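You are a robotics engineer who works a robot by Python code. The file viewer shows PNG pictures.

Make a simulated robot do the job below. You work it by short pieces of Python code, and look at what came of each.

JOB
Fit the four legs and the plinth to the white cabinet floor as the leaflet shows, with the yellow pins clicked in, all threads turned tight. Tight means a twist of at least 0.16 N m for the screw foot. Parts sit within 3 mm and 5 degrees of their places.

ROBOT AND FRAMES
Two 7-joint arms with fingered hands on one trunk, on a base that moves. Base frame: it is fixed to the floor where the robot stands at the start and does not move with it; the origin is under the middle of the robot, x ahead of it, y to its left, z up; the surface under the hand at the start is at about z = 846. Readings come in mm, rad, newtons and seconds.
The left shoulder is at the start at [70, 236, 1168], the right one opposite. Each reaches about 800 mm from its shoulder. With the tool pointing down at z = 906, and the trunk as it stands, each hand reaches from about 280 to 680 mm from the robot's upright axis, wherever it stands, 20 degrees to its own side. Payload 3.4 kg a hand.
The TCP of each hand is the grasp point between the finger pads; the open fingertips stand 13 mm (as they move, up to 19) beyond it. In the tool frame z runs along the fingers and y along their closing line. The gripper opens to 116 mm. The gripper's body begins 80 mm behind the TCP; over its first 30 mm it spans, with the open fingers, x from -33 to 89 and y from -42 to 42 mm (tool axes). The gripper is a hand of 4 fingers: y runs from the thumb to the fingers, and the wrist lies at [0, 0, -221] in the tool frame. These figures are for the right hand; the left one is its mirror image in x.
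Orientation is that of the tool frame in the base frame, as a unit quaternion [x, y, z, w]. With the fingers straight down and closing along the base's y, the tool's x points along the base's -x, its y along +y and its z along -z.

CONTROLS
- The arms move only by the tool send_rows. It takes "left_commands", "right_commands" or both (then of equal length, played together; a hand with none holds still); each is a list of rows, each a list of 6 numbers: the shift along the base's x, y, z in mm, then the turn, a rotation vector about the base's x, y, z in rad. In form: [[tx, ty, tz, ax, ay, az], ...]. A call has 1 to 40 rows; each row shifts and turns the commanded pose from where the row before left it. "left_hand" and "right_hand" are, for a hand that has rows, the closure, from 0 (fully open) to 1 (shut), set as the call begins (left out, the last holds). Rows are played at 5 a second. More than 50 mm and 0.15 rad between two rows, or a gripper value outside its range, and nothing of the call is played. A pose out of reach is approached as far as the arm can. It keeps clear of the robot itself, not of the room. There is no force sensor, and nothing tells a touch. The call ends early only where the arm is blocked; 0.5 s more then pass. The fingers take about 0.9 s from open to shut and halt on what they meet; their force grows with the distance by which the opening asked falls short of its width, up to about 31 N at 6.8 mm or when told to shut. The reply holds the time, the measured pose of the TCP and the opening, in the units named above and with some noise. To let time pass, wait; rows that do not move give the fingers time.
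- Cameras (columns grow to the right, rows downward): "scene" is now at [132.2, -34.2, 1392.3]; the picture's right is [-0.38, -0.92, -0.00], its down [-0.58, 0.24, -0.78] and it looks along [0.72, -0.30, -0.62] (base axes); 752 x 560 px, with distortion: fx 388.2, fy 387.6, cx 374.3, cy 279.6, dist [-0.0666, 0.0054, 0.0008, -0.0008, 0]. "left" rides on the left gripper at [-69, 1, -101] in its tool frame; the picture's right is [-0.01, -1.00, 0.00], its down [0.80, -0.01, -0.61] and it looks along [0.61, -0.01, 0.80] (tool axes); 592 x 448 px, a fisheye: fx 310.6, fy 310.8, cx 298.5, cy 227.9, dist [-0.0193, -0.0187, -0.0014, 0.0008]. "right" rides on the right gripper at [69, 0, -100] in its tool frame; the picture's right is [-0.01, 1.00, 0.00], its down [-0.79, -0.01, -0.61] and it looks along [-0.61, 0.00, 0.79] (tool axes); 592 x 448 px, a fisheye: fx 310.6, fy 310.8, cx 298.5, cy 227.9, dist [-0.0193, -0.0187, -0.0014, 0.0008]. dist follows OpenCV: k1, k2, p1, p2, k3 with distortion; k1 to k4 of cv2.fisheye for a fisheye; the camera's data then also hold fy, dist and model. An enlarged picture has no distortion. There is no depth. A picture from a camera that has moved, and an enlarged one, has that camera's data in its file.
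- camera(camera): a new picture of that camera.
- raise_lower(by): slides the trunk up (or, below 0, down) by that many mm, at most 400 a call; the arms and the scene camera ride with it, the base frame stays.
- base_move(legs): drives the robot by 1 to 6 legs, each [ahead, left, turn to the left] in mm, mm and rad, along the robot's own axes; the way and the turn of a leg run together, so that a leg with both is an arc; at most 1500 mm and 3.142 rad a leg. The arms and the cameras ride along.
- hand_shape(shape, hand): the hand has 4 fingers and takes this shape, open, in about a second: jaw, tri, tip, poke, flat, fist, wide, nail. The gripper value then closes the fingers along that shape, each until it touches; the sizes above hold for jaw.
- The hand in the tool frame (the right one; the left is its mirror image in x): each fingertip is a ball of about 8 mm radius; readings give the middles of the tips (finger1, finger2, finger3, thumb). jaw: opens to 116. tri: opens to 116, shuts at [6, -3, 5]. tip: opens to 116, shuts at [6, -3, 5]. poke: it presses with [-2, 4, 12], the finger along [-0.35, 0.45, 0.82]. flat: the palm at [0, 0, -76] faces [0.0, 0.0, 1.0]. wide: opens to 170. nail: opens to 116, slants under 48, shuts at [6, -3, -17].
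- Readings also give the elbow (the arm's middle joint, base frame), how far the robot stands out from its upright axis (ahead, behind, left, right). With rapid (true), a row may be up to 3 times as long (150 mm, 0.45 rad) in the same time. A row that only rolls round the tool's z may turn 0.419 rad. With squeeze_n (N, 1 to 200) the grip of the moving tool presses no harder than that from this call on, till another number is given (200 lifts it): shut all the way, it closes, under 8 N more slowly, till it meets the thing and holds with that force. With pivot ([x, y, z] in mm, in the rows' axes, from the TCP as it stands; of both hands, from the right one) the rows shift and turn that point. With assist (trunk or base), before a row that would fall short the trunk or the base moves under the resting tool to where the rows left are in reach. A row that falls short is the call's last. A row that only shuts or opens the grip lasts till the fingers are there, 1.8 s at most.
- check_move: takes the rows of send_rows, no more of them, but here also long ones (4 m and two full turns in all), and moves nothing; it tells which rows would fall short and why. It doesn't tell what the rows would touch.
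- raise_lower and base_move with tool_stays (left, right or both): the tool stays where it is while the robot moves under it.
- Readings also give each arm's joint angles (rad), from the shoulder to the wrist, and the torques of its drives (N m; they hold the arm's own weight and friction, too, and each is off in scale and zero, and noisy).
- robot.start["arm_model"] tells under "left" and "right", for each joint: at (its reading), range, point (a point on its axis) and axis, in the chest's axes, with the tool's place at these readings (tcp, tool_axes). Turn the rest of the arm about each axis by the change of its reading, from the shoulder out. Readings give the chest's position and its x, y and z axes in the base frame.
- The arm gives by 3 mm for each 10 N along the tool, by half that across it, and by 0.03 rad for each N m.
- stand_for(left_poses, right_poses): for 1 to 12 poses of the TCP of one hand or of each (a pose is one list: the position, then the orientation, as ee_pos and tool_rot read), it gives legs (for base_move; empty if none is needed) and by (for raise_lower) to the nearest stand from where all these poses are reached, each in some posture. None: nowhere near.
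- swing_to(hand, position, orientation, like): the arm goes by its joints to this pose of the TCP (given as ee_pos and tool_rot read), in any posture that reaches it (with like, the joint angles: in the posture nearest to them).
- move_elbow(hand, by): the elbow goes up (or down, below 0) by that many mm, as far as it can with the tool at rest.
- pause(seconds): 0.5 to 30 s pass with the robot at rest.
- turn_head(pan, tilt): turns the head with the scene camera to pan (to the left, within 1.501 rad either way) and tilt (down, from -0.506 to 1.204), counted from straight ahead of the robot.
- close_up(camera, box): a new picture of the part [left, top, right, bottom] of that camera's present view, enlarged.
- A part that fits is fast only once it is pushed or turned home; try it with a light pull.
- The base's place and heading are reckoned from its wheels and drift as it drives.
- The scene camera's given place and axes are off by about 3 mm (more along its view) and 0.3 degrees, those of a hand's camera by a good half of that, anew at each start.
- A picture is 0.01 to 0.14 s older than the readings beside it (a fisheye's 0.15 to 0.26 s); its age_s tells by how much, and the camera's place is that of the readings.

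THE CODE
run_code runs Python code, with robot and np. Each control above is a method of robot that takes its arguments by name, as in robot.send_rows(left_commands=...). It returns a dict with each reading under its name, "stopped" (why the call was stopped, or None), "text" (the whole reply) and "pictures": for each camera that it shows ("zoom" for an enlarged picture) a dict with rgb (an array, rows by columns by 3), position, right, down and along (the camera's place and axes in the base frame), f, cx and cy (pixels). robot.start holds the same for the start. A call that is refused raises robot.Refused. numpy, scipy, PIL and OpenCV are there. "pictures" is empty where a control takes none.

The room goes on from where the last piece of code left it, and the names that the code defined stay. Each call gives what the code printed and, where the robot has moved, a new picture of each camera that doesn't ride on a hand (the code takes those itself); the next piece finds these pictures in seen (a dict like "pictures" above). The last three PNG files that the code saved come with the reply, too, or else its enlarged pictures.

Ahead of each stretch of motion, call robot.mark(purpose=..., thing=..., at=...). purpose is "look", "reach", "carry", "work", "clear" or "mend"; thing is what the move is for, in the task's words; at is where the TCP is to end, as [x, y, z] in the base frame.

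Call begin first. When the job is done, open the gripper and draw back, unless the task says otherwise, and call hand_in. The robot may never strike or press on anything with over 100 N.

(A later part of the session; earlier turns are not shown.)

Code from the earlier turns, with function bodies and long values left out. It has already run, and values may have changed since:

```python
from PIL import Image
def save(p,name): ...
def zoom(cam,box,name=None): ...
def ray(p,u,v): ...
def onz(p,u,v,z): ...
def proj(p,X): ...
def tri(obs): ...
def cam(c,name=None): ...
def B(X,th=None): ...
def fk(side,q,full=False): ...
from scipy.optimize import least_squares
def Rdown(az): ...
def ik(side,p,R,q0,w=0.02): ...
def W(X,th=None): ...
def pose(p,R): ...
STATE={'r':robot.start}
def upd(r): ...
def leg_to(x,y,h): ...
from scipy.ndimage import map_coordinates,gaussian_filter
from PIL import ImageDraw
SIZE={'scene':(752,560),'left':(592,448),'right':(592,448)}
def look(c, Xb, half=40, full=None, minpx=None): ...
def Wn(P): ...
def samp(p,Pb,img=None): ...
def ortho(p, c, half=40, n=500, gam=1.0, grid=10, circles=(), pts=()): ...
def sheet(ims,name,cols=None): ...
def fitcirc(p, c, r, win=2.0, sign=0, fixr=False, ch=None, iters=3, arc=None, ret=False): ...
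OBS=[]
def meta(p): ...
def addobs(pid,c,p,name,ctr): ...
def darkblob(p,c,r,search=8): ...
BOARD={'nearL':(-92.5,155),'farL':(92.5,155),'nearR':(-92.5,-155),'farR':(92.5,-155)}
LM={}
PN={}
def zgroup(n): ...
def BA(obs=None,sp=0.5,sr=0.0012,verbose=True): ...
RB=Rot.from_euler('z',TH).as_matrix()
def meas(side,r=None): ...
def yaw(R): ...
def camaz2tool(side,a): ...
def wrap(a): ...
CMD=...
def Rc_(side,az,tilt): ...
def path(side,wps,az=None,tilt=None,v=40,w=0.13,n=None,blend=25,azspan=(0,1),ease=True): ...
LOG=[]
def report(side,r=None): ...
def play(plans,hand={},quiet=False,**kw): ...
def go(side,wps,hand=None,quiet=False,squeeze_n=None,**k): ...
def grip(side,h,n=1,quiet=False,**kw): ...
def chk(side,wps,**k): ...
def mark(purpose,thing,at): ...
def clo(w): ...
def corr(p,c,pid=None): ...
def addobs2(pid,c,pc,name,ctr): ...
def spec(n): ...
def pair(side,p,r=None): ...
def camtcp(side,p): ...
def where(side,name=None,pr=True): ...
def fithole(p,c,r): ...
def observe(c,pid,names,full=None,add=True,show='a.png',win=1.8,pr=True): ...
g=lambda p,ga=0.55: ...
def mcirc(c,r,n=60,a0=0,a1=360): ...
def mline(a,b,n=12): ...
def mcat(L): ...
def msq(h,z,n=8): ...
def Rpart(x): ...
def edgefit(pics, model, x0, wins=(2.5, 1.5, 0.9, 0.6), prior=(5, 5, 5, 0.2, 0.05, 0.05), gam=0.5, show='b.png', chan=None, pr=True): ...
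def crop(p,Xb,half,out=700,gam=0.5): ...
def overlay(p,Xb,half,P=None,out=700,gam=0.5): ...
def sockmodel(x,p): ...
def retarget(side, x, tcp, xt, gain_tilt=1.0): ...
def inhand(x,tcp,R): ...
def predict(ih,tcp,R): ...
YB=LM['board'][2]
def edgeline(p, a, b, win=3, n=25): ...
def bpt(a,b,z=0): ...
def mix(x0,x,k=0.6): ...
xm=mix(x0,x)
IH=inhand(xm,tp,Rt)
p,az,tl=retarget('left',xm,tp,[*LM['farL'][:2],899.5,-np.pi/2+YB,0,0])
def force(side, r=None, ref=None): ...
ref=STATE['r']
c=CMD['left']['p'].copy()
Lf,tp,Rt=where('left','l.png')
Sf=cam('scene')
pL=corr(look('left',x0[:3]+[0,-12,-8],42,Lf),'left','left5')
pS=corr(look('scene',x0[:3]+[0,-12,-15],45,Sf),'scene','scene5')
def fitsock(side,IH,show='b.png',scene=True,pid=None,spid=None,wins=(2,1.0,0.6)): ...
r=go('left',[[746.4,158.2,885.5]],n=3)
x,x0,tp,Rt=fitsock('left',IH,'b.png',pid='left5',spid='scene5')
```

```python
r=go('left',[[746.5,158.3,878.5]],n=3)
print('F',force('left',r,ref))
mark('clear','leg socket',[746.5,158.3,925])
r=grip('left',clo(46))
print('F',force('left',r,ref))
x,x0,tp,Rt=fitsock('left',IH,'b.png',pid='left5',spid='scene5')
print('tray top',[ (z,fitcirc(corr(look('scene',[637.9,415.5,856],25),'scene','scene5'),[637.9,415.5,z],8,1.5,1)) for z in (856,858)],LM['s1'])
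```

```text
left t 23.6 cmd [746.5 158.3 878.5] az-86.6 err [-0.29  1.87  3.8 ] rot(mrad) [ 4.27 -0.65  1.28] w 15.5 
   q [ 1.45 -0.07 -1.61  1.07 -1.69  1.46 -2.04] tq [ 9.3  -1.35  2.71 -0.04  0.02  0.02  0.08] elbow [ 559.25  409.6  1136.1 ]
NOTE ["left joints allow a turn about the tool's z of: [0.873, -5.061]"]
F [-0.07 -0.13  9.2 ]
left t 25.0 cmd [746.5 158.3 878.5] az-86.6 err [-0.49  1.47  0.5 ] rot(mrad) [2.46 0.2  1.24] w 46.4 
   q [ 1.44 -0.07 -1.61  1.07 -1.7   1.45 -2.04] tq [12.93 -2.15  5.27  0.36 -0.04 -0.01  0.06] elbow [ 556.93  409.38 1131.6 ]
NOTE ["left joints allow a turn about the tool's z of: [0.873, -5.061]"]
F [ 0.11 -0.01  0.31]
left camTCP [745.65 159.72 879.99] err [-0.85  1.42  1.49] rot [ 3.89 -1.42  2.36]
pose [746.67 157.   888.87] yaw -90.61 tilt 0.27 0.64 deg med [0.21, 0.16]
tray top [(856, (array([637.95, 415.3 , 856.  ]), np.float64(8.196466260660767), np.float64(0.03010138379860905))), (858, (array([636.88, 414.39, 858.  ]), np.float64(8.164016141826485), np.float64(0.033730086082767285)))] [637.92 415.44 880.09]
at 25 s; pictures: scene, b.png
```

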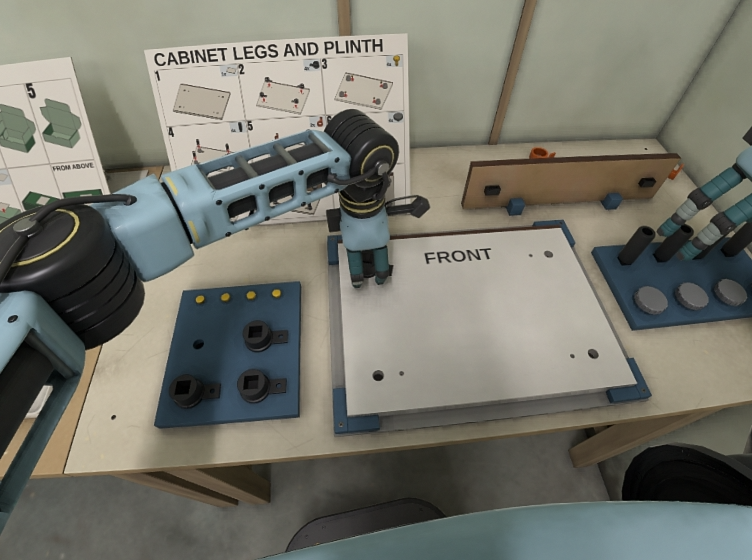

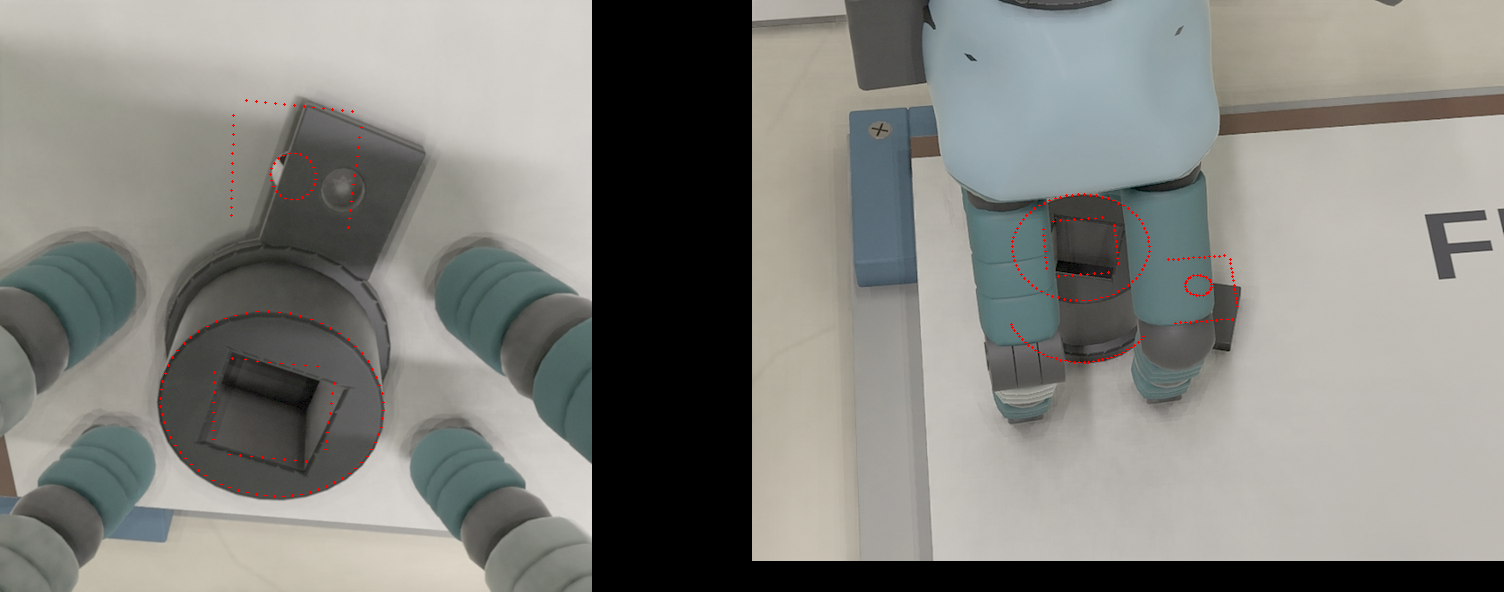

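```python
def fitsock2(side,xg,show='b.png',scene=False,pid=None,yaws=None,prior=(3,3,2,0.5,0.01,0.01)):
    f,tp,Rt=where(side);xg=np.array(xg,float);d=Rpart(xg)@[12,0,-8]
    p=corr(look(side,xg[:3]+d,46,f),side,pid);ps=[p]
    if yaws is not None:
        g=gaussian_filter(255*(p['rgb'].mean(2)/255)**0.5,2);gm=np.hypot(*np.gradient(g));best=[]
        for y in yaws:
            xx=xg.copy();xx[3]+=np.radians(y);M=sockmodel(xx,p)[0][70:];best.append(samp(p,M@Rpart(xx).T+xx[:3],gm).mean())
        xg[3]+=np.radians(yaws[int(np.argmax(best))])
    if scene: ps.append(corr(look('scene',xg[:3]+d,45),'scene'))
    return edgefit(ps,sockmodel,xg,wins=(1.8,1.0,0.6),prior=prior,show=show),tp,Rt
x,tp,Rt=fitsock2('left',[746.6,156.9,888,-np.pi/2,0,0],yaws=np.arange(-25,26,1.),show=None,pid='left5')
mark('mend','leg socket',[746.6,156.9,884.5])
r=go('left',[[747.0,156.0,884.5]],tilt=[0,0,0],n=2)
f,tp,Rt=where('left')
r=grip('left',1.0,squeeze_n=5)
print(r['left_fingertips'])
x,tp,Rt=fitsock2('left',x,yaws=np.arange(-10,11,1.),pid='left5')
```

```text
left camTCP [745.67 159.73 879.94] err [-0.83  1.43  1.44] rot [ 3.78 -1.29  2.28]
pose [746.89 156.47 890.19] yaw -106.10 tilt 0.90 -0.02 deg med [0.05]
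left t 25.9 cmd [747.  156.  884.5] az-86.6 err [-0.59  0.85  2.2 ] rot(mrad) [6.17 3.73 0.24] w 46.2 
   q [ 1.45 -0.11 -1.6   0.99 -1.66  1.5  -2.08] tq [12.99 -1.71  4.88  0.36  0.07  0.14 -0.01] elbow [ 556.33  396.31 1136.4 ]
NOTE ["left joints allow a turn about the tool's z of: [0.873, -5.061]"]
left camTCP [747.05 157.38 886.12] err [0.05 1.38 1.62] rot [4.69 4.34 1.45]
left t 27.7 cmd [747.  156.  884.5] az-86.6 err [-0.4  1.1  1.9] rot(mrad) [6.17 3.73 0.24] w 16.4 
   q [ 1.45 -0.11 -1.6   0.99 -1.66  1.5  -2.08] tq [13.23 -1.58  5.26  0.6   0.08 -0.02  0.1 ] elbow [ 556.33  396.31 1136.4 ]
NOTE ["left joints allow a turn about the tool's z of: [0.873, -5.061]"]
[[-18.4, 17.0, 4.2], [19.5, 15.8, 4.9], [19.4, -13.6, 3.9], [-18.8, -15.3, 4.0]]
left camTCP [747.18 157.58 885.76] err [0.18 1.58 1.26] rot [4.99 3.66 1.43]
pose [746.72 157.13 890.92] yaw -101.92 tilt -1.17 -0.75 deg med [0.08]
at 28 s; pictures: scene, b.png
```

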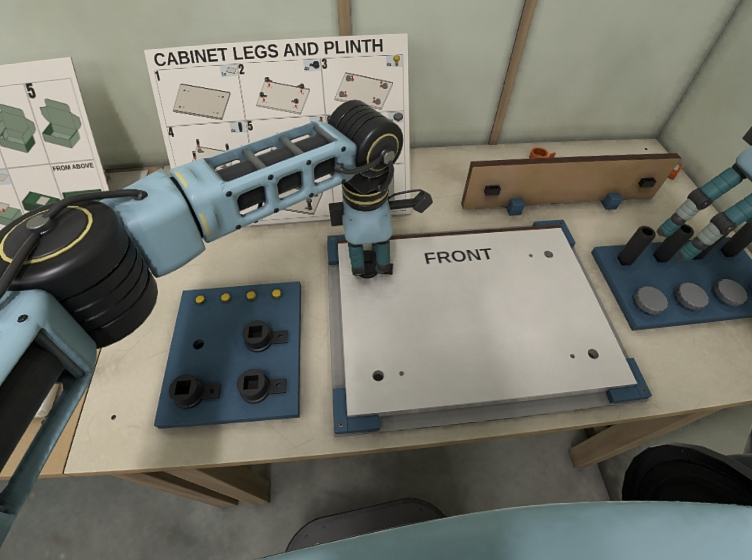

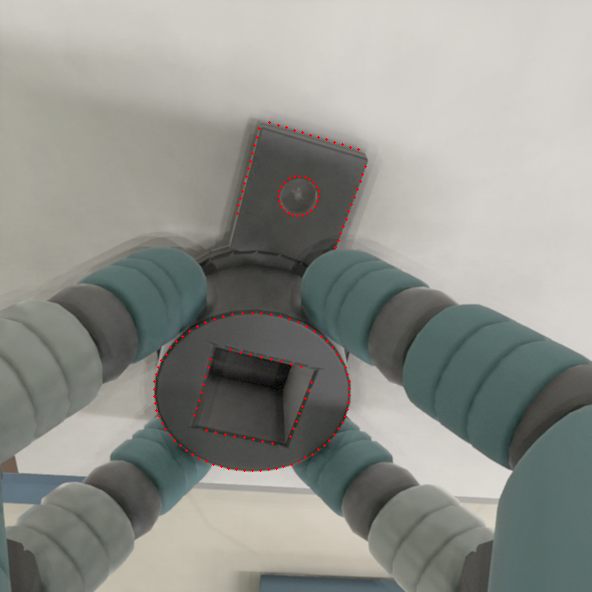

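```python
r=go('left',[[746.7,155.7,882.5]],az=CMD['left']['az']+np.radians(13),n=4)
x,tp,Rt=fitsock2('left',np.r_[x[:3],-np.pi/2,0,0],yaws=np.arange(-10,11,1.),pid='left5',show='a.png')
print(r['left_fingertips'])
mark('clear','leg socket',[746.5,156.3,935])
r=grip('left',clo(30))
print(r['left_fingertips'])
x,tp,Rt=fitsock2('left',np.r_[x[:3],-np.pi/2,0,0],yaws=np.arange(-20,21,1.),pid='left5')
```

```text
left t 29.0 cmd [746.7 155.7 882.5] az-73.6 err [-0.22  2.07  3.3 ] rot(mrad) [-0.64 -1.89 -0.12] w 16.2 
   q [ 1.45 -0.1  -1.6   1.   -1.67  1.49 -1.85] tq [ 9.7  -1.98  4.59  1.07  0.61  0.19  0.13] elbow [ 563.66  398.32 1132.2 ]
NOTE ["left joints allow a turn about the tool's z of: [1.047, -4.887]"]
left camTCP [746.16 158.6  884.48] err [-0.54  2.9   1.98] rot [-0.02  0.01  1.16]
pose [746.42 157.72 890.87] yaw -88.22 tilt -1.87 -0.22 deg med [0.09]
[[-18.4, 17.0, 4.2], [18.8, 16.6, 4.8], [19.4, -13.6, 3.9], [-18.8, -15.3, 4.0]]
left t 30.2 cmd [746.7 155.7 882.5] az-73.6 err [-0.89  2.31  1.8 ] rot(mrad) [ 0.64  1.89 -0.12] w 31.3 
   q [ 1.45 -0.11 -1.6   0.99 -1.67  1.49 -1.85] tq [12.86 -1.85  5.4   0.31 -0.02  0.03  0.05] elbow [ 552.    396.98 1134.9 ]
NOTE ["left joints allow a turn about the tool's z of: [1.047, -4.887]"]
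[[-19.0, 23.9, 5.7], [19.5, 24.5, 5.0], [18.9, -23.4, 4.1], [-18.8, -22.8, 4.0]]
left camTCP [746.27 157.5  883.31] err [-0.43  1.8   0.81] rot [0.77 2.39 1.12]
pose [746.98 158.05 888.81] yaw -87.77 tilt 0.10 0.90 deg med [0.08]
at 30 s; pictures: scene, a.png, b.png
```

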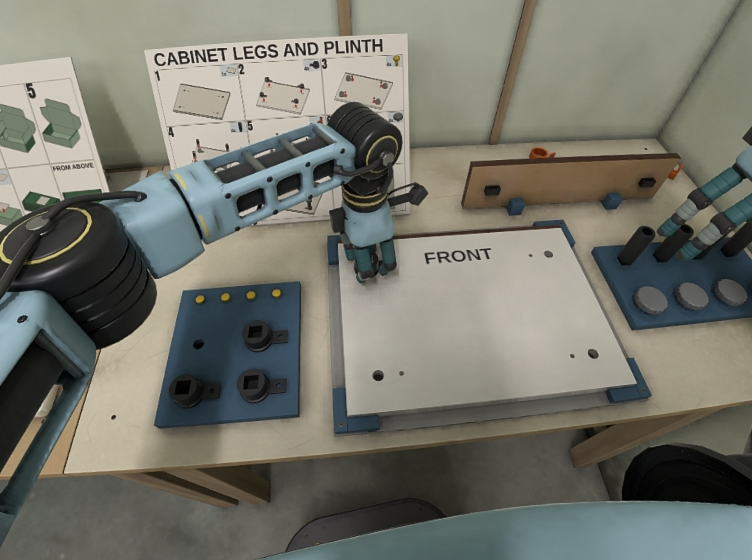

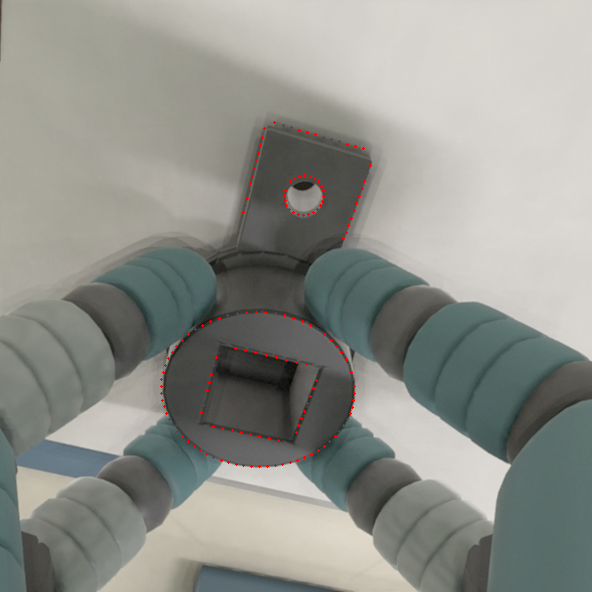

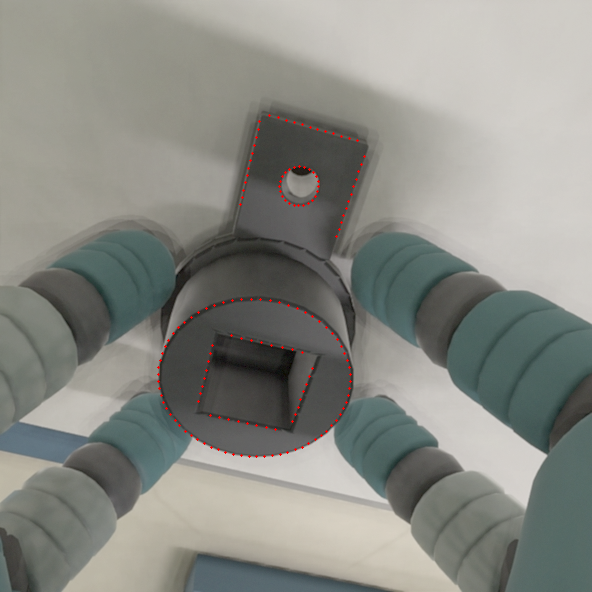

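```python
c=CMD['left']['p'].copy()
mark('reach','leg socket',np.r_[LM['s3'][:2],877])
tg=np.r_[LM['s3'][:2],905]
r=go('left',[c+[0,0,45],tg+[0,0,25],tg],az=-np.pi/2+YB,hand=clo(42),blend=25)
Lf,tp,Rt=where('left','l.png')
observe('left','left7',['s3','s3t','s4t'],Lf,show='a.png');BA(verbose=False);print(LM['s3'],PN['left7'])
Sf=cam('scene');pS=corr(look('scene',LM['farL']+[0,-12,10],45,Sf),'scene')
x=edgefit([pS],sockmodel,[*LM['farL'][:2],888,np.radians(-88),0,0],prior=(3,3,0.05,0.5,0.002,0.002))
```

```text
left t 33.1 cmd [562.93 415.81 905.  ] az-90.3 err [ 0.98  0.79 -0.4 ] rot(mrad) [-4.47  0.04 -0.02] w 42.3 
   q [ 1.43  1.14 -1.58  2.34 -1.71  1.51 -2.05] tq [ 7.12  0.01  5.4   1.19 -0.09  0.1   0.13] elbow [ 399.34  676.23 1147.  ]
NOTE ["left joints allow a turn about the tool's z of: [0.873, -5.061]"]
left camTCP [563.56 417.5  904.48] err [ 0.64  1.69 -0.52] rot [-3.7   0.56 -0.1 ]
left7 s3 [ 0.72 -1.74  0.  ] r17.95 e0.03 
left7 s3t [ 0.61 -0.7   0.  ] r3.62 e0.01 
Traceback (most recent call last):
  File "code33", line 7, in <module>
    observe('left','left7',['s3','s3t','s4t'],Lf,show='a.png');BA(verbose=False);print(LM['s3'],PN['left7'])
    ~~~~~~~^^^^^^^^^^^^^^^^^^^^^^^^^^^^^^^^^^^^^^^^^^^^^^^^^^^
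  File "code22", line 10, in observe
    s=spec(n);p=corr(look(c,LM[n],s['r']*1.5+6,full),c)
                     ~~~~^^^^^^^^^^^^^^^^^^^^^^^^^^^
  File "code15", line 13, in look
    return zoom(c,box)
  File "code2", line 3, in zoom
    r=robot.close_up(camera=cam,box=list(map(float,box)))
Refused: -33.040368761060535 is not a number from 0 to 448
at 33 s; pictures: scene, l.png
```

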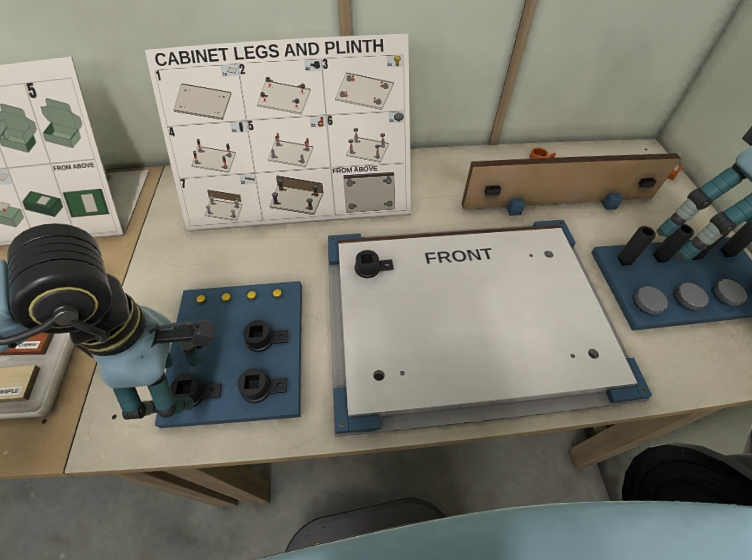

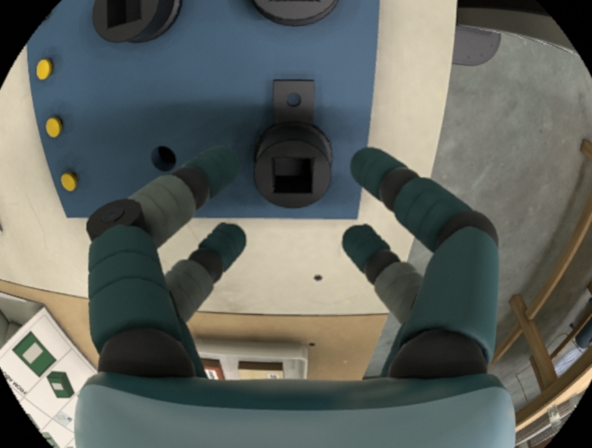

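```python
OBS[:]=[o for o in OBS if o['pid']!='left7']
def inview(c,p,Xb,m=25):
    uv=proj(p,W(Xb))[0];w,h=SIZE[c];return m<uv[0]<w-m and m<uv[1]<h-m and (W(Xb)-p['position'])@p['along']>0
x,tp,Rt=fitsock2('left',[*LM['s3'],-np.pi/2,0,0],show='a.png',prior=(3,3,3,0.5,0.003,0.003))
print('LM',LM['s3'],'offset',x[:3]-tp)
Sf=cam('scene');pS=corr(look('scene',LM['farL']+[0,-12,10],45,Sf),'scene')
x1=edgefit([pS],sockmodel,[*LM['farL'][:2],888,np.radians(-88),0,0],prior=(3,3,0.05,0.5,0.002,0.002))
```

```text
left camTCP [563.58 417.47 904.48] err [ 0.65  1.65 -0.52] rot [-3.74  0.53 -0.09]
pose [563.69 415.59 877.38] yaw -90.45 tilt 0.06 -0.04 deg med [0.09]
LM [562.93 415.81 880.09] offset [  0.11  -1.88 -27.1 ]
pose [743.72 157.01 891.27] yaw -87.71 tilt 0.01 -0.00 deg med [0.06]
at 33 s; pictures: a.png, b.png
```

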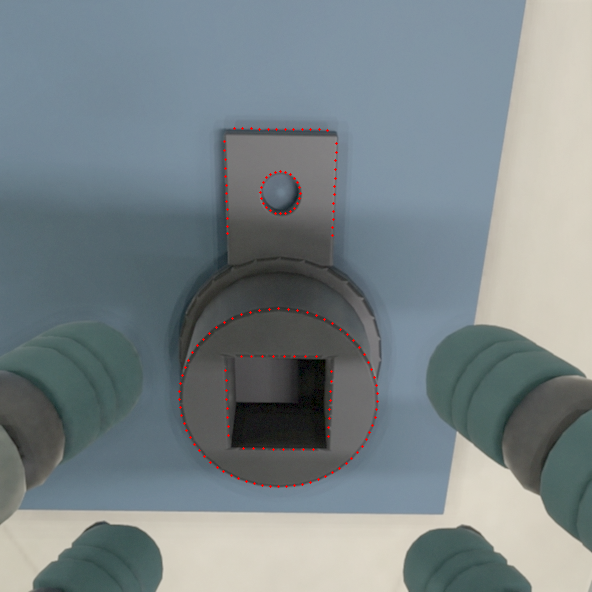

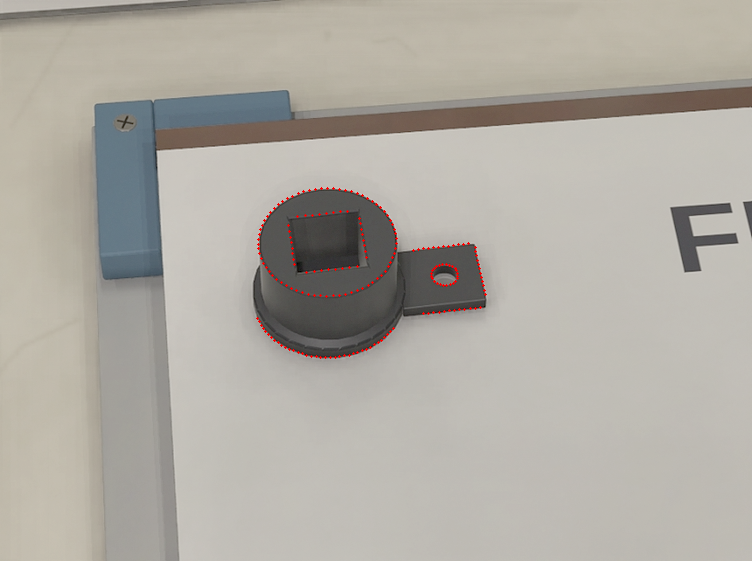

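```python
def edgefit(pics,model,x0,wins=(2.5,1.5,0.9,0.6),prior=(5,5,5,0.2,0.05,0.05),gam=0.5,show='b.png',chan=None,pr=True):
    x=np.array(x0,float);x0=x.copy()
    G=[gaussian_filter((255*(p['rgb']/255.)**gam),(1.0,1.0,0)) for p in pics]
    if chan is not None: G=[(g@np.array(chan,float))[...,None] for g in G]
    for win in wins:
        data=[]
        for k,p in enumerate(pics):
            M,T=model(x,p) if callable(model) else (model[k] if isinstance(model,list) else model)
            R=Rpart(x);P=M@R.T+x[:3];uv=proj(p,Wn(P));t=proj(p,Wn(P+0.1*T@R.T))-uv;t/=np.linalg.norm(t,axis=1,keepdims=True);nr=np.stack([-t[:,1],t[:,0]],1)
            sc=p['f']/np.mean((Wn(P)-p['position'])@p['along']);s=np.linspace(-win*sc,win*sc,41)
            I=0
            for dt in(-1.5,0,1.5):
                Q=uv[:,None]+s[None,:,None]*nr[:,None]+dt*t[:,None]
                I=I+np.stack([map_coordinates(G[k][...,c],[Q[...,1],Q[...,0]],order=1,mode='nearest') for c in range(G[k].shape[2])],-1)/3
            D=np.linalg.norm(np.gradient(I,axis=1),axis=2)/(s[1]-s[0]);Dw=D*np.exp(-0.5*(s/(win*sc*0.9))**2)
            j=Dw.argmax(1);ok=(j>0)&(j<40);j=np.clip(j,1,39);i=np.arange(len(j));y0,y1,y2=D[i,j-1],D[i,j],D[i,j+1]
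            off=s[j]+np.clip(0.5*(y0-y2)/(y0-2*y1+y2-1e-9),-1,1)*(s[1]-s[0]);E=uv+off[:,None]*nr
            h,w=p['rgb'].shape[:2];ok&=(uv[:,0]>3)&(uv[:,0]<w-3)&(uv[:,1]>3)&(uv[:,1]<h-3)
            data.append((p,M,E,nr,sc,np.clip(y1/4,0,1)*ok))
        fs=win*0.2
        def f(x):
            R=Rpart(x);e=np.concatenate([wt*((proj(p,Wn(M@R.T+x[:3]))-E)*nr).sum(1)/sc for p,M,E,nr,sc,wt in data])
            return np.r_[np.sign(e)*fs*np.sqrt(np.log1p((e/fs)**2)),(x-x0)/np.array(prior)*0.3]
        x=least_squares(f,x,x_scale=[1,1,1,.03,.03,.03]).x
    if show:
        ims=[]
        for p,M,E,nr,sc,wt in data:
            im=Image.fromarray((255*(p['rgb']/255.)**0.55).astype(np.uint8));d=ImageDraw.Draw(im)
            for a in proj(p,Wn(M@Rpart(x).T+x[:3])): d.ellipse([a[0]-1,a[1]-1,a[0]+1,a[1]+1],fill=(255,0,0) if chan is None else (0,255,255))
            ims.append(im)
        sheet(ims,show)
    if pr: print('pose',x[:3],'yaw %.2f tilt %.2f %.2f deg'%tuple(np.degrees(x[3:])),'med',[round(float(np.median(np.abs(((proj(p,Wn(M@Rpart(x).T+x[:3]))-E)*nr).sum(1)/sc)[wt>0.3])),2) for p,M,E,nr,sc,wt in data])
    return x
r=go('left',[[563.0,413.9,874.5]],v=14)
xs,tp,Rt=fitsock2('left',x,show=None,prior=(3,3,3,0.5,0.003,0.003));print('offset',xs[:3]-tp)
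r=grip('left',1.0,squeeze_n=6);print(r['left_fingertips'])
xs,tp,Rt=fitsock2('left',xs,show='a.png',yaws=np.arange(-10,11,1.));print('offset',xs[:3]-tp)
IH=inhand(xs,tp,Rt)
```

```text
left t 34.4 cmd [563.  413.9 874.5] az-90.3 err [-0.11  2.57  0.9 ] rot(mrad) [-2.69 -0.87 -0.02] w 42.3 
   q [ 1.41  1.12 -1.67  2.32 -1.78  1.44 -2.04] tq [ 7.1   0.18  5.05  0.57 -0.04 -0.03  0.05] elbow [ 402.97  676.53 1140.8 ]
NOTE ["left joints allow a turn about the tool's z of: [0.873, -5.061]"]
left camTCP [562.57 417.18 875.46] err [-0.43  3.28  0.96] rot [-2.61  1.8   0.38]
pose [563.37 415.43 881.39] yaw -91.02 tilt 0.03 -0.02 deg med [0.14]
offset [ 0.81 -1.76  5.94]
left t 36.3 cmd [563.  413.9 874.5] az-90.3 err [1.18 4.02 0.6 ] rot(mrad) [-2.69 -0.87  1.77] w 17.6 
   q [ 1.41  1.12 -1.67  2.32 -1.78  1.44 -2.04] tq [6.28 0.29 4.73 1.5  0.42 0.28 0.13] elbow [ 402.97  676.53 1140.8 ]
NOTE ["left joints allow a turn about the tool's z of: [0.873, -5.061]"]
[[-19.1, 16.3, 4.4], [18.2, 12.9, 4.3], [19.1, -14.7, 3.7], [-18.5, -16.0, 3.5]]
left camTCP [563.23 417.35 875.44] err [0.23 3.45 0.94] rot [-2.51  0.66  0.58]
pose [561.22 416.23 882.27] yaw -89.05 tilt -0.31 -0.44 deg med [0.1]
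offset [-2.01 -1.13  6.82]
at 36 s; pictures: scene, a.png
```

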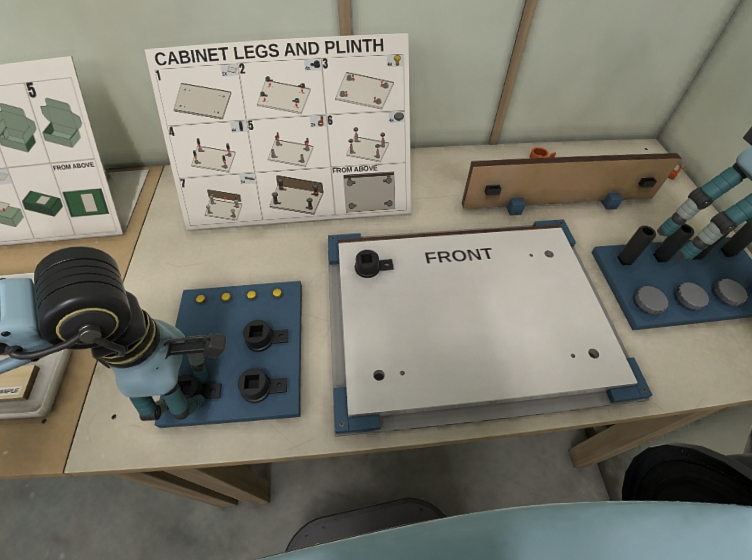

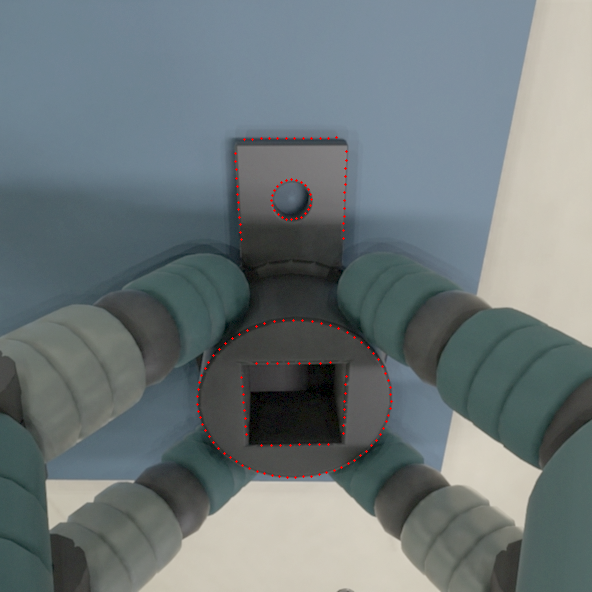

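```python
def go(side,wps,hand=None,quiet=False,squeeze_n=None,settle=0,**k):
    kw={} if squeeze_n is None else dict(squeeze_n=squeeze_n)
    rows,end=path(side,wps,**k)
    return play({side:(rows+[[0.]*6]*settle,end)},{} if hand is None else {side:hand},quiet,**kw)
def play(plans,hand={},quiet=False,**kw):
    n=max(len(p[0]) for p in plans.values());a={}
    for s,(rows,end) in plans.items(): a[s+'_commands']=rows+[[0.]*6]*(n-len(rows))
    for s,h in hand.items(): a[s+'_hand']=float(h)
    r=upd(robot.send_rows(**a,**kw))
    for s,(rows,end) in plans.items():
        CMD[s]=end
        if not quiet: report(s,r)
        LOG.append((s,dict(end),r))
    extra=[l for l in r['text'].split('\n') if not any(l.startswith(k) for k in ('clock','left_','right_','trunk travel','robot x','stands out','chest','head pan','left joints allow','right joints allow'))]
    if extra: print('NOTE',extra)
    return r
def seq(side,*parts):
    # several path pieces in one call
    keep=CMD[side];rows=[]
    for wps,k in parts:
        k=dict(k);st=k.pop('settle',0);rw,end=path(side,wps,**k);rows+=rw+[[0.]*6]*st;CMD[side]=end
    CMD[side]=keep;return rows,end
observe('scene','scene8',['s2','s4','p3','p4','nearL','nearR'],show=None,add=False)
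c=CMD['left']['p'].copy()
mark('carry','leg socket',np.r_[LM['nearL'][:2],883])
r=play({'left':seq('left',([c+[0,1.5,14]],dict(n=2,ease=False)),([c+[0,1.5,60],[LM['nearL'][0],LM['nearL'][1]+44,930]],dict(blend=30,settle=2)))})
print(r['left_fingertips'])
Lf,tp,Rt=where('left','l.png');Sf=cam('scene')
observe('left','left9',['nearL','nearLs'],Lf,show=None);observe('scene','scene9',['nearR','farR','nearL','nearLs'],Sf,show=None);BA()
x0=predict(IH,tp,Rt);print('pred',x0[:3],np.degrees(x0[3:]))
pL=corr(look('left',x0[:3]+[0,-12,-8],46,Lf),'left','left9')
x=edgefit([pL],sockmodel,x0,wins=(3,1.8,1.0,0.6))
```

```text
scene8 s2 [-0.01  0.05  0.  ] r18.35 e0.07 
scene8 s4 [-0.02  0.14  0.  ] r18.20 e0.09 
scene8 p3 [-0.05  0.02  0.  ] r6.50 e0.05 
scene8 p4 [-0.18 -0.12  0.  ] r6.52 e0.06 
scene8 nearL [0.04 0.07 0.  ] r7.94 e0.02 
scene8 nearR [0.09 0.07 0.  ] r7.91 e0.03 
left t 39.0 cmd [561.55 201.69 930.  ] az-90.3 err [-1.7   1.24  1.1 ] rot(mrad) [2.69 0.87 1.77] w 17.7 
   q [ 1.5   0.3  -1.57  2.04 -1.64  1.59 -1.51] tq [ 9.65 -0.47  6.65  0.82 -0.08  0.02  0.06] elbow [ 546.23  504.05 1148.  ]
[[-19.0, 14.2, 3.8], [18.2, 12.9, 4.3], [19.1, -14.7, 3.7], [-18.5, -16.0, 3.5]]
left camTCP [558.39 202.15 930.34] err [-3.16  0.46  0.34] rot [ 2.77  1.43 -0.19]
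left9 nearL [ 0.03 -2.    0.  ] r7.99 e0.01 
left9 nearLs [-0.04 -2.08  0.  ] r3.49 e0.02 
scene9 nearR [0.15 0.09 0.  ] r7.93 e0.04 
scene9 farR [0.15 0.13 0.  ] r7.93 e0.04 
scene9 nearL [0.07 0.07 0.  ] r7.89 e0.02 
scene9 nearLs [0.03 0.11 0.  ] r3.47 e0.02 
cost 20.62619357949888 board [653.35   2.04  -3.88 863.77]
{'left': array([ 2.22,  0.59, -0.94, -0.15,  1.88, -1.02]), 'right': array([-2.76,  0.82,  2.16, -0.21,  0.13, -1.58]), 'scene': array([-0.34,  3.26, -1.39,  0.03,  2.09,  4.23])}
  left1 [ 0.23 -0.15 -0.43  0.71 -0.89 -0.45]
  left2 [-0.37 -0.77 -0.04 -0.81  0.25  0.18]
  left4 [-0.11  0.13  0.21  0.5   0.74  0.35]
  left5 [-0.28  0.2   0.43  0.61  0.44  0.2 ]
  left9 [ 0.75  0.95 -0.08  0.79 -0.65  0.19]
  right1 [-0.04 -0.44 -0.01 -0.21  0.06  0.33]
  scene1 [-0.05  0.11 -0.06 -0.1   0.04 -0.06]
  scene4 [-0.03  0.03  0.01  0.09 -0.05 -0.08]
  scene5 [ 0.    0.01 -0.01  0.04 -0.06 -0.1 ]
  scene9 [-0.03 -0.03 -0.01  0.02  0.03 -0.16]
worst [(0.7, 'left1', 'farL'), (0.7, 'left1', 's1t'), (1.1, 'left4', 'farL'), (1.2, 'left4', 'farLs')]
pred [556.39 200.99 937.16] [-89.1  -0.   -0.4]
pose [556.31 202.91 936.92] yaw -90.12 tilt -0.30 -1.17 deg med [0.11]
at 39 s; pictures: scene, l.png, b.png
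```

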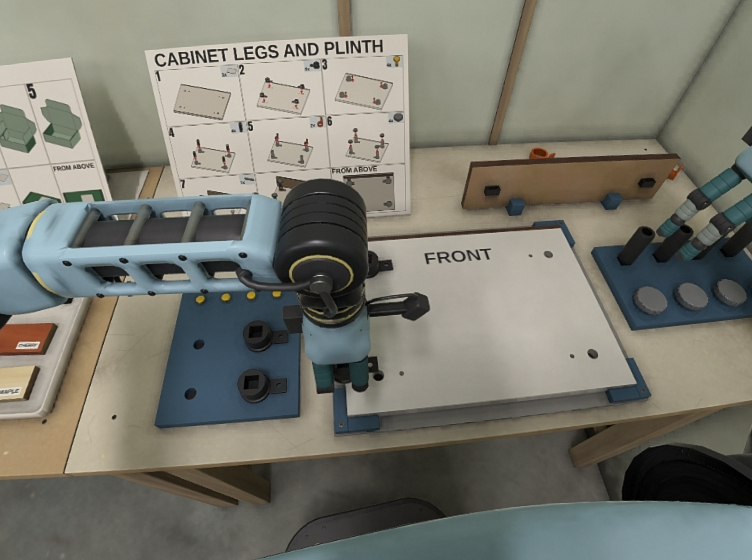

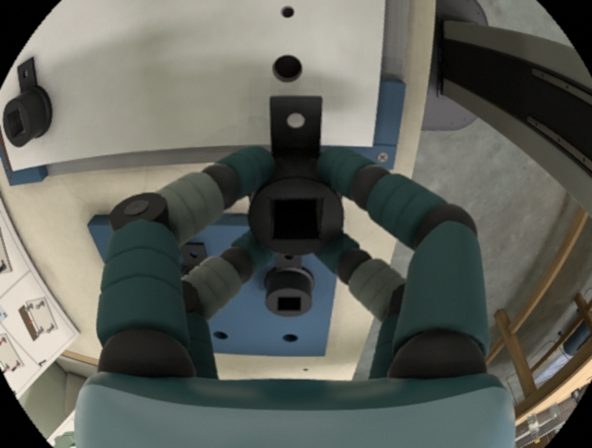

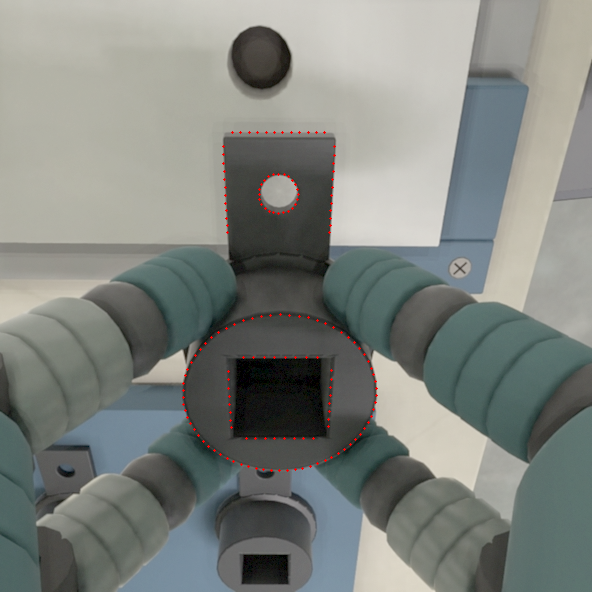

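```python
for nm,a,b in [('near',(-142.5,-140),(-142.5,-60)),('front',(150,-140),(150,-60)),('right',(-60,-200),(60,-200))]:
    p1=corr(look('scene',bpt((a[0]+b[0])/2,(a[1]+b[1])/2),70,Sf),'scene','scene9');print(nm,edgeline(p1,bpt(*a),bpt(*b),2.5))
def fingermask(p):
    im=gaussian_filter(p['rgb'].astype(float),(1,1,0));return (im[...,1]-im[...,0]>10)
def boardpts(holes):
    L=[];I=[]
    for a,b,inn in [((-142.5,-197),(-142.5,197),(1,0)),((150.2,-197),(150.2,197),(-1,0)),((-140,200),(148,200),(0,-1)),((-140,-200),(148,-200),(0,1))]:
        P,T=mline((*a,0),(*b,0),130);L.append((P,T));I.append(np.tile([*inn,0],(130,1)))
    for h in holes:
        P,T=mcirc((*BOARD[h],0),3.48 if h[-1]=='s' else 7.96,20 if h[-1]=='s' else 36);d=P-[*BOARD[h],0];L.append((P,T));I.append(d/np.linalg.norm(d,axis=1,keepdims=True))
    P,T=mcat(L);return P,T,np.concatenate(I)
def boardfit(c,full,near,holes=(),rad=170,show='c.png',x0=None,pr=True):
    # apparent pose of the board in this picture; returns a picture corrector
    p=corr(full,c);P,T,I=boardpts(holes);u,v,t,z=LM['board'];xb=np.array([u,v,z,t,0,0.]);x=xb.copy() if x0 is None else x0.copy()
    k=np.linalg.norm((P@Rpart(xb).T+xb[:3]-near)[:,:2],axis=1)<rad;P,T,I=P[k],T[k],I[k]
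    rgb=gaussian_filter(p['rgb'].astype(float),(0.6,0.6,0));g=rgb.mean(2);hh,ww=g.shape;cen=Rpart(xb).T@(np.array(near,float)-xb[:3]);cen[2]=0
    def pose(y): # y: shift of the near point, yaw, tilts
        xx=np.r_[0,0,0,t+y[3],y[4],y[5]];xx[:3]=xb[:3]+Rpart(xb)@cen+y[:3]-Rpart(xx)@cen;return xx
    y=np.zeros(6)
    for win in (4.0,2.0,1.3):
        x=pose(y);R=Rpart(x);s=np.linspace(-win,win,33)
        Q=(P[:,None]+s[None,:,None]*I[:,None]).reshape(-1,3)@R.T+x[:3]
        V=samp(p,Q,g).reshape(len(P),33);ins=samp(p,(P+I*(win+1.2))@R.T+x[:3],rgb);out=samp(p,(P-I*(win*0.6+0.5))@R.T+x[:3],rgb)
        b=ins.mean(1);ref=np.percentile(b,75);uv=proj(p,Wn(P@R.T+x[:3]))
        ok=(b>0.72*ref)&(np.ptp(ins,axis=1)<0.17*b)&(ins[:,1]-ins[:,0]<3)&(uv[:,0]>6)&(uv[:,0]<ww-6)&(uv[:,1]>6)&(uv[:,1]<hh-6)&(np.hypot(uv[:,0]-p['cx'],uv[:,1]-p['cy'])<(300 if c!='scene' else 1e4))
        D=np.gradient(V,axis=1);Dm=D.max(1,keepdims=True)
        # innermost clear step from dark to board
        pk=(D[:,1:-1]>=D[:,:-2])&(D[:,1:-1]>=D[:,2:])&(D[:,1:-1]>0.45*Dm);j=31-np.argmax(pk[:,::-1],1);ok&=pk.any(1);i=np.arange(len(j));y0,y1,y2=D[i,j-1],D[i,j],D[i,j+1]
        off=s[j]+np.clip(0.5*(y0-y2)/(y0-2*y1+y2-1e-9),-1,1)*(s[1]-s[0]);ok&=y1/(s[1]-s[0])>7
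        Ew=(P+off[:,None]*I)@R.T+x[:3];E=proj(p,Wn(Ew));tt=proj(p,Wn(Ew+0.1*T@R.T))-E;tt/=np.linalg.norm(tt,axis=1,keepdims=True);nr=np.stack([-tt[:,1],tt[:,0]],1)
        fs=max(0.35,win*0.3)
        def e_(y): xx=pose(y);return ((proj(p,Wn(P[ok]@Rpart(xx).T+xx[:3]))-E[ok])*nr[ok]).sum(1)
        def f(y): e=e_(y);return np.r_[np.sign(e)*fs*np.sqrt(np.log1p((e/fs)**2)),y/np.array([2,2,1.0,.004,.003,.003])*0.8]
        y=least_squares(f,y,x_scale=[1,1,1,.01,.01,.01]).x
    x=pose(y)
    if show:
        im=Image.fromarray(p['rgb'].astype(np.uint8)).resize((ww*2,hh*2),Image.BICUBIC);d=ImageDraw.Draw(im)
        for a,e in zip(E[ok]*2+0.5,e_(y)): d.ellipse([a[0]-1,a[1]-1,a[0]+1,a[1]+1],fill=(0,255,0) if abs(e)<0.6 else (255,0,0))
        im.save(show)
    if pr: print('board seen off by',y[:3],'mrad',y[3:]*1000,'n',ok.sum(),'med px %.2f'%np.median(np.abs(e_(y))))
    dR=RB@Rpart(xb)@Rpart(x).T@RB.T;a,b_=W(x[:3]),W(xb[:3])
    def fix(q):
        q=corr(q,c);q['position']=b_+dR@(q['position']-a)
        for kx in('right','down','along'): q[kx]=dR@q[kx]
        return q
    fix.y=y;return fix
fix=boardfit('left',Lf,LM['nearL'],['nearL','nearLs'])
pL=fix(look('left',x0[:3]+[0,-12,-8],46,Lf));x=edgefit([pL],sockmodel,x,wins=(2,1.0,0.6),show=None)
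print(fithole(fix(look('left',LM['nearL'],20,Lf)),LM['nearL'],7.9)[:3],LM['nearL'])
```

```text
near (np.float64(-0.08482039018486322), np.float64(0.01205949963235106))
front (np.float64(0.2286420409873389), np.float64(0.0466248928301403))
right (np.float64(0.15918519885363216), np.float64(0.015718087744557047))
board seen off by [ 0.27 -1.66 -0.75] mrad [ 0.13 -0.5   0.12] n 146 med px 0.27
pose [556.09 203.06 937.8 ] yaw -89.96 tilt 0.26 -0.65 deg med [0.11]
(array([561.15, 157.8 , 863.77]), np.float64(8.030784010807475), np.float64(0.01662806495795266)) [561.45 157.4  863.77]
at 39 s; pictures: c.png
```

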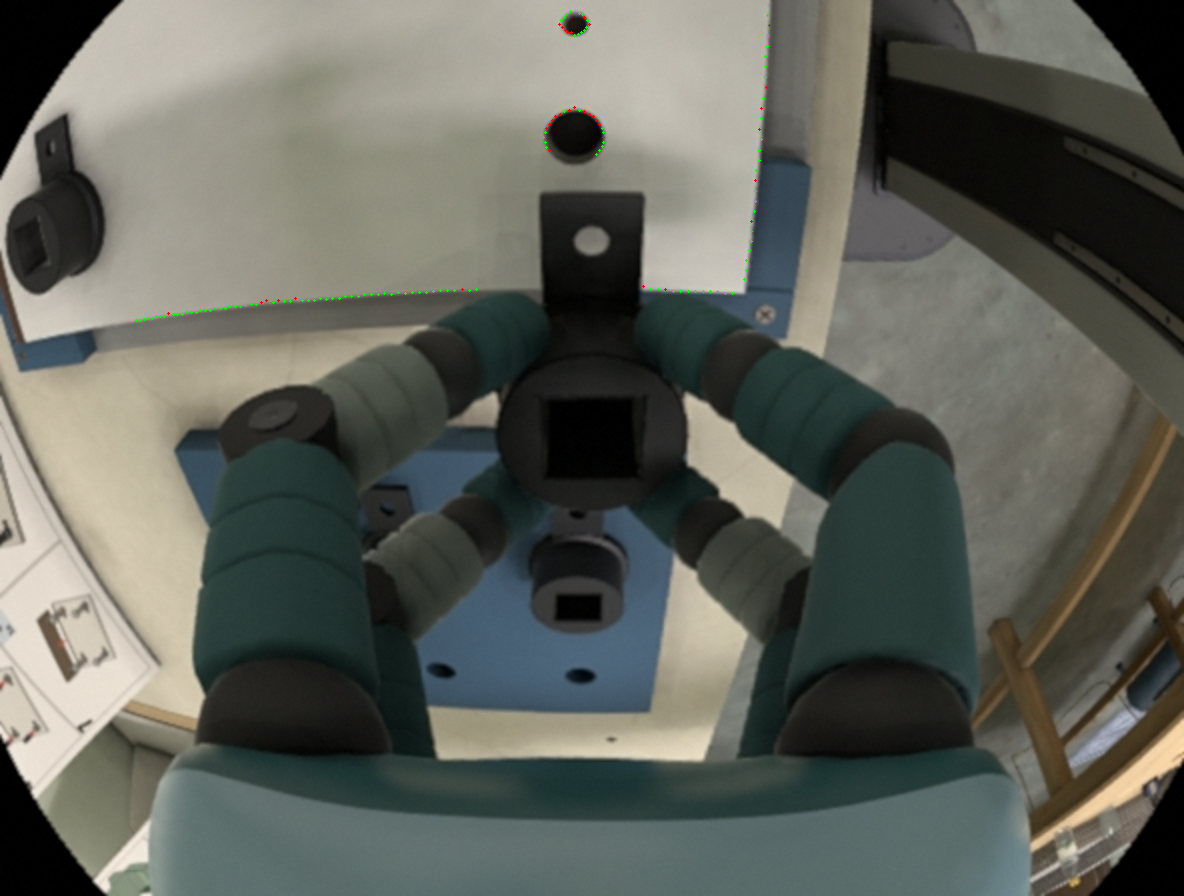

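```python
YB=LM['board'][2]
def aim(side,x,tp,xt,k=0.6,gain_tilt=0.6):
    # x: part pose in the board-true frame; tp: TCP as reported by the camera; k: share of the tracking error expected to vanish
    p,az,tl=retarget(side,x,tp,xt,gain_tilt);return p+k*(tp-CMD[side]['p']),az,tl
def measure(side,IH,model,near,holes=(),off=(12,0,-8),half=46,wins=(2.5,1.5,1.0,0.6),prior=(5,5,5,0.2,0.02,0.02),**k):
    f,tp,Rt=where(side);fix=boardfit(side,f,near,holes);x0=predict(IH,tp,Rt);x0[:3]-=fix.y[:3]
    p=fix(look(side,x0[:3]+Rpart(x0)@off,half,f));x=edgefit([p],model,x0,wins=wins,prior=prior,**k)
    xr=x.copy();xr[:3]+=fix.y[:3]
    return x,tp,inhand(xr,tp,Rt)
xr=x.copy();xr[:3]+=fix.y[:3];IH=inhand(xr,tp,Rt)
p,az,tl=aim('left',x,tp,[*LM['nearL'][:2],902,-np.pi/2+YB,0,0]);print(p,az,tl)
r=go('left',[p+[0,0,10],p],az=az,tilt=tl,v=16,blend=10,settle=1)
x,tp,IH=measure('left',IH,sockmodel,LM['nearL']);print('peg off',x[:3]+Rpart(x)@[0,0,-33]-LM['nearL'])
```

```text
[564.96 156.28 894.39] -1.580639949124084 [-0.    0.01  0.  ]
left t 40.6 cmd [564.96 156.28 894.39] az-90.6 err [-0.88  0.93  1.31] rot(mrad) [-0.82 -0.48 -1.65] w 17.7 
   q [ 1.45  0.13 -1.63  1.87 -1.71  1.53 -1.51] tq [10.19 -0.92  5.94  0.97 -0.13 -0.03  0.06] elbow [ 554.18  464.76 1131.5 ]
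left camTCP [564.62 156.49 896.71] err [-0.34  0.22  2.32] rot [-0.35 -2.21 -2.07]
board seen off by [ 1.59 -0.74 -0.3 ] mrad [ 0.7  -0.3  -0.96] n 65 med px 0.21
pose [561.19 156.5  903.44] yaw -90.38 tilt 0.40 -0.19 deg med [0.13]
peg off [-0.15 -0.67  6.67]
at 41 s; pictures: scene, c.png, b.png
```

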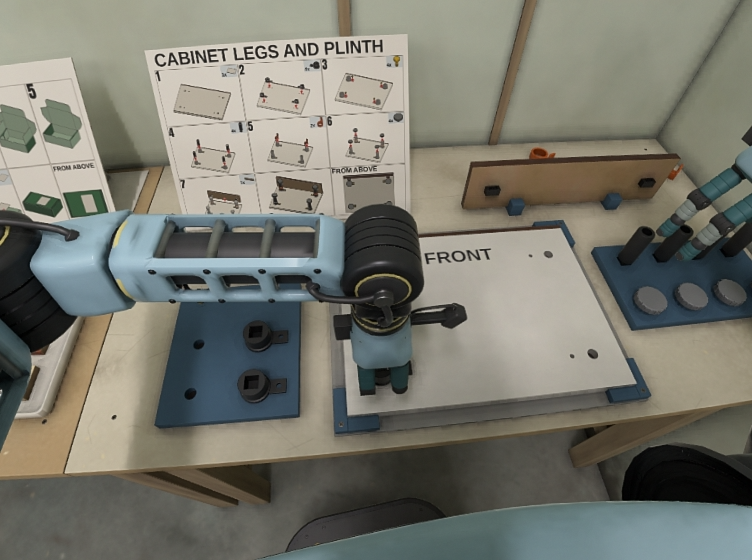

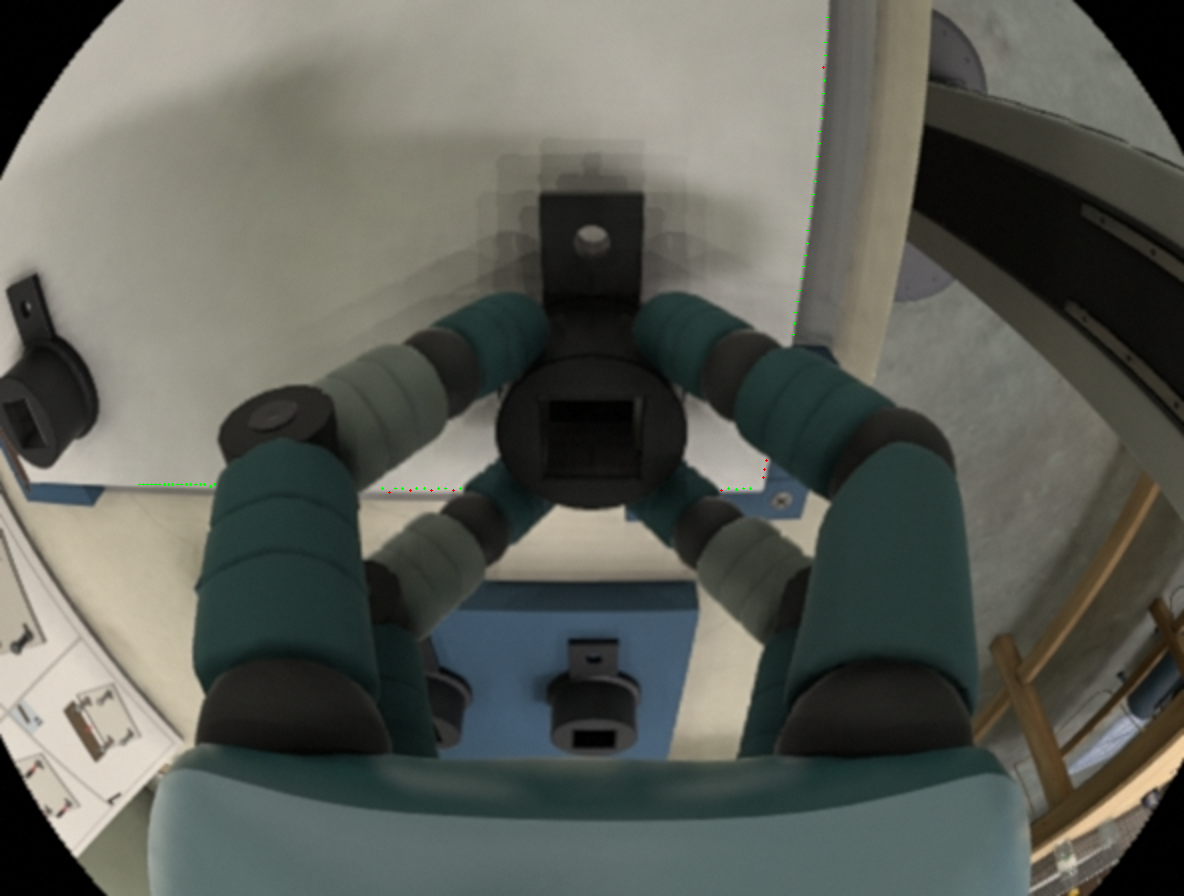

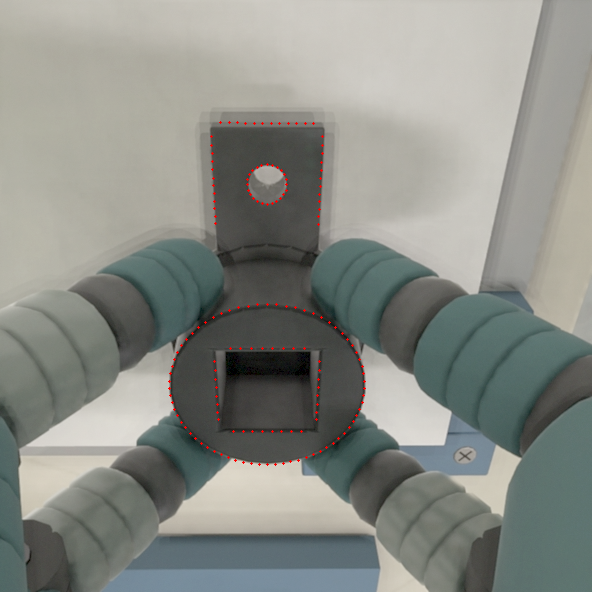

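```python
ref=STATE['r'];c=CMD['left']['p'].copy()
r=go('left',[c+[0,0.4,-(x[2]-887.8)-1.5]],v=3.6,settle=1)
print('F',force('left',r,ref))
x,tp,IH2=measure('left',IH,sockmodel,LM['nearL']);print('peg off',x[:3]+Rpart(x)@[0,0,-24]-LM['nearL'])
```

```text
left t 42.6 cmd [564.96 156.68 877.25] az-90.6 err [0.02 1.68 8.55] rot(mrad) [-8.04 -5.78 -4.31] w 18.5 
   q [ 1.44  0.14 -1.65  1.87 -1.73  1.51 -1.52] tq [ 4.32 -1.1  -0.34  0.76  0.35 -0.41  0.09] elbow [ 553.91  463.44 1127.8 ]
F [ 2.18  1.78 20.15]
left camTCP [564.38 157.19 886.48] err [-0.58  0.52  9.23] rot [-6.36 -5.3  -3.43]
board seen off by [0.29 0.12 0.  ] mrad [-1.03 -0.41 -0.43] n 63 med px 0.26
pose [562.15 156.38 891.43] yaw -89.27 tilt -0.11 -0.86 deg med [0.29]
peg off [ 1.06 -1.06  3.66]
at 43 s; pictures: scene, c.png, b.png
```

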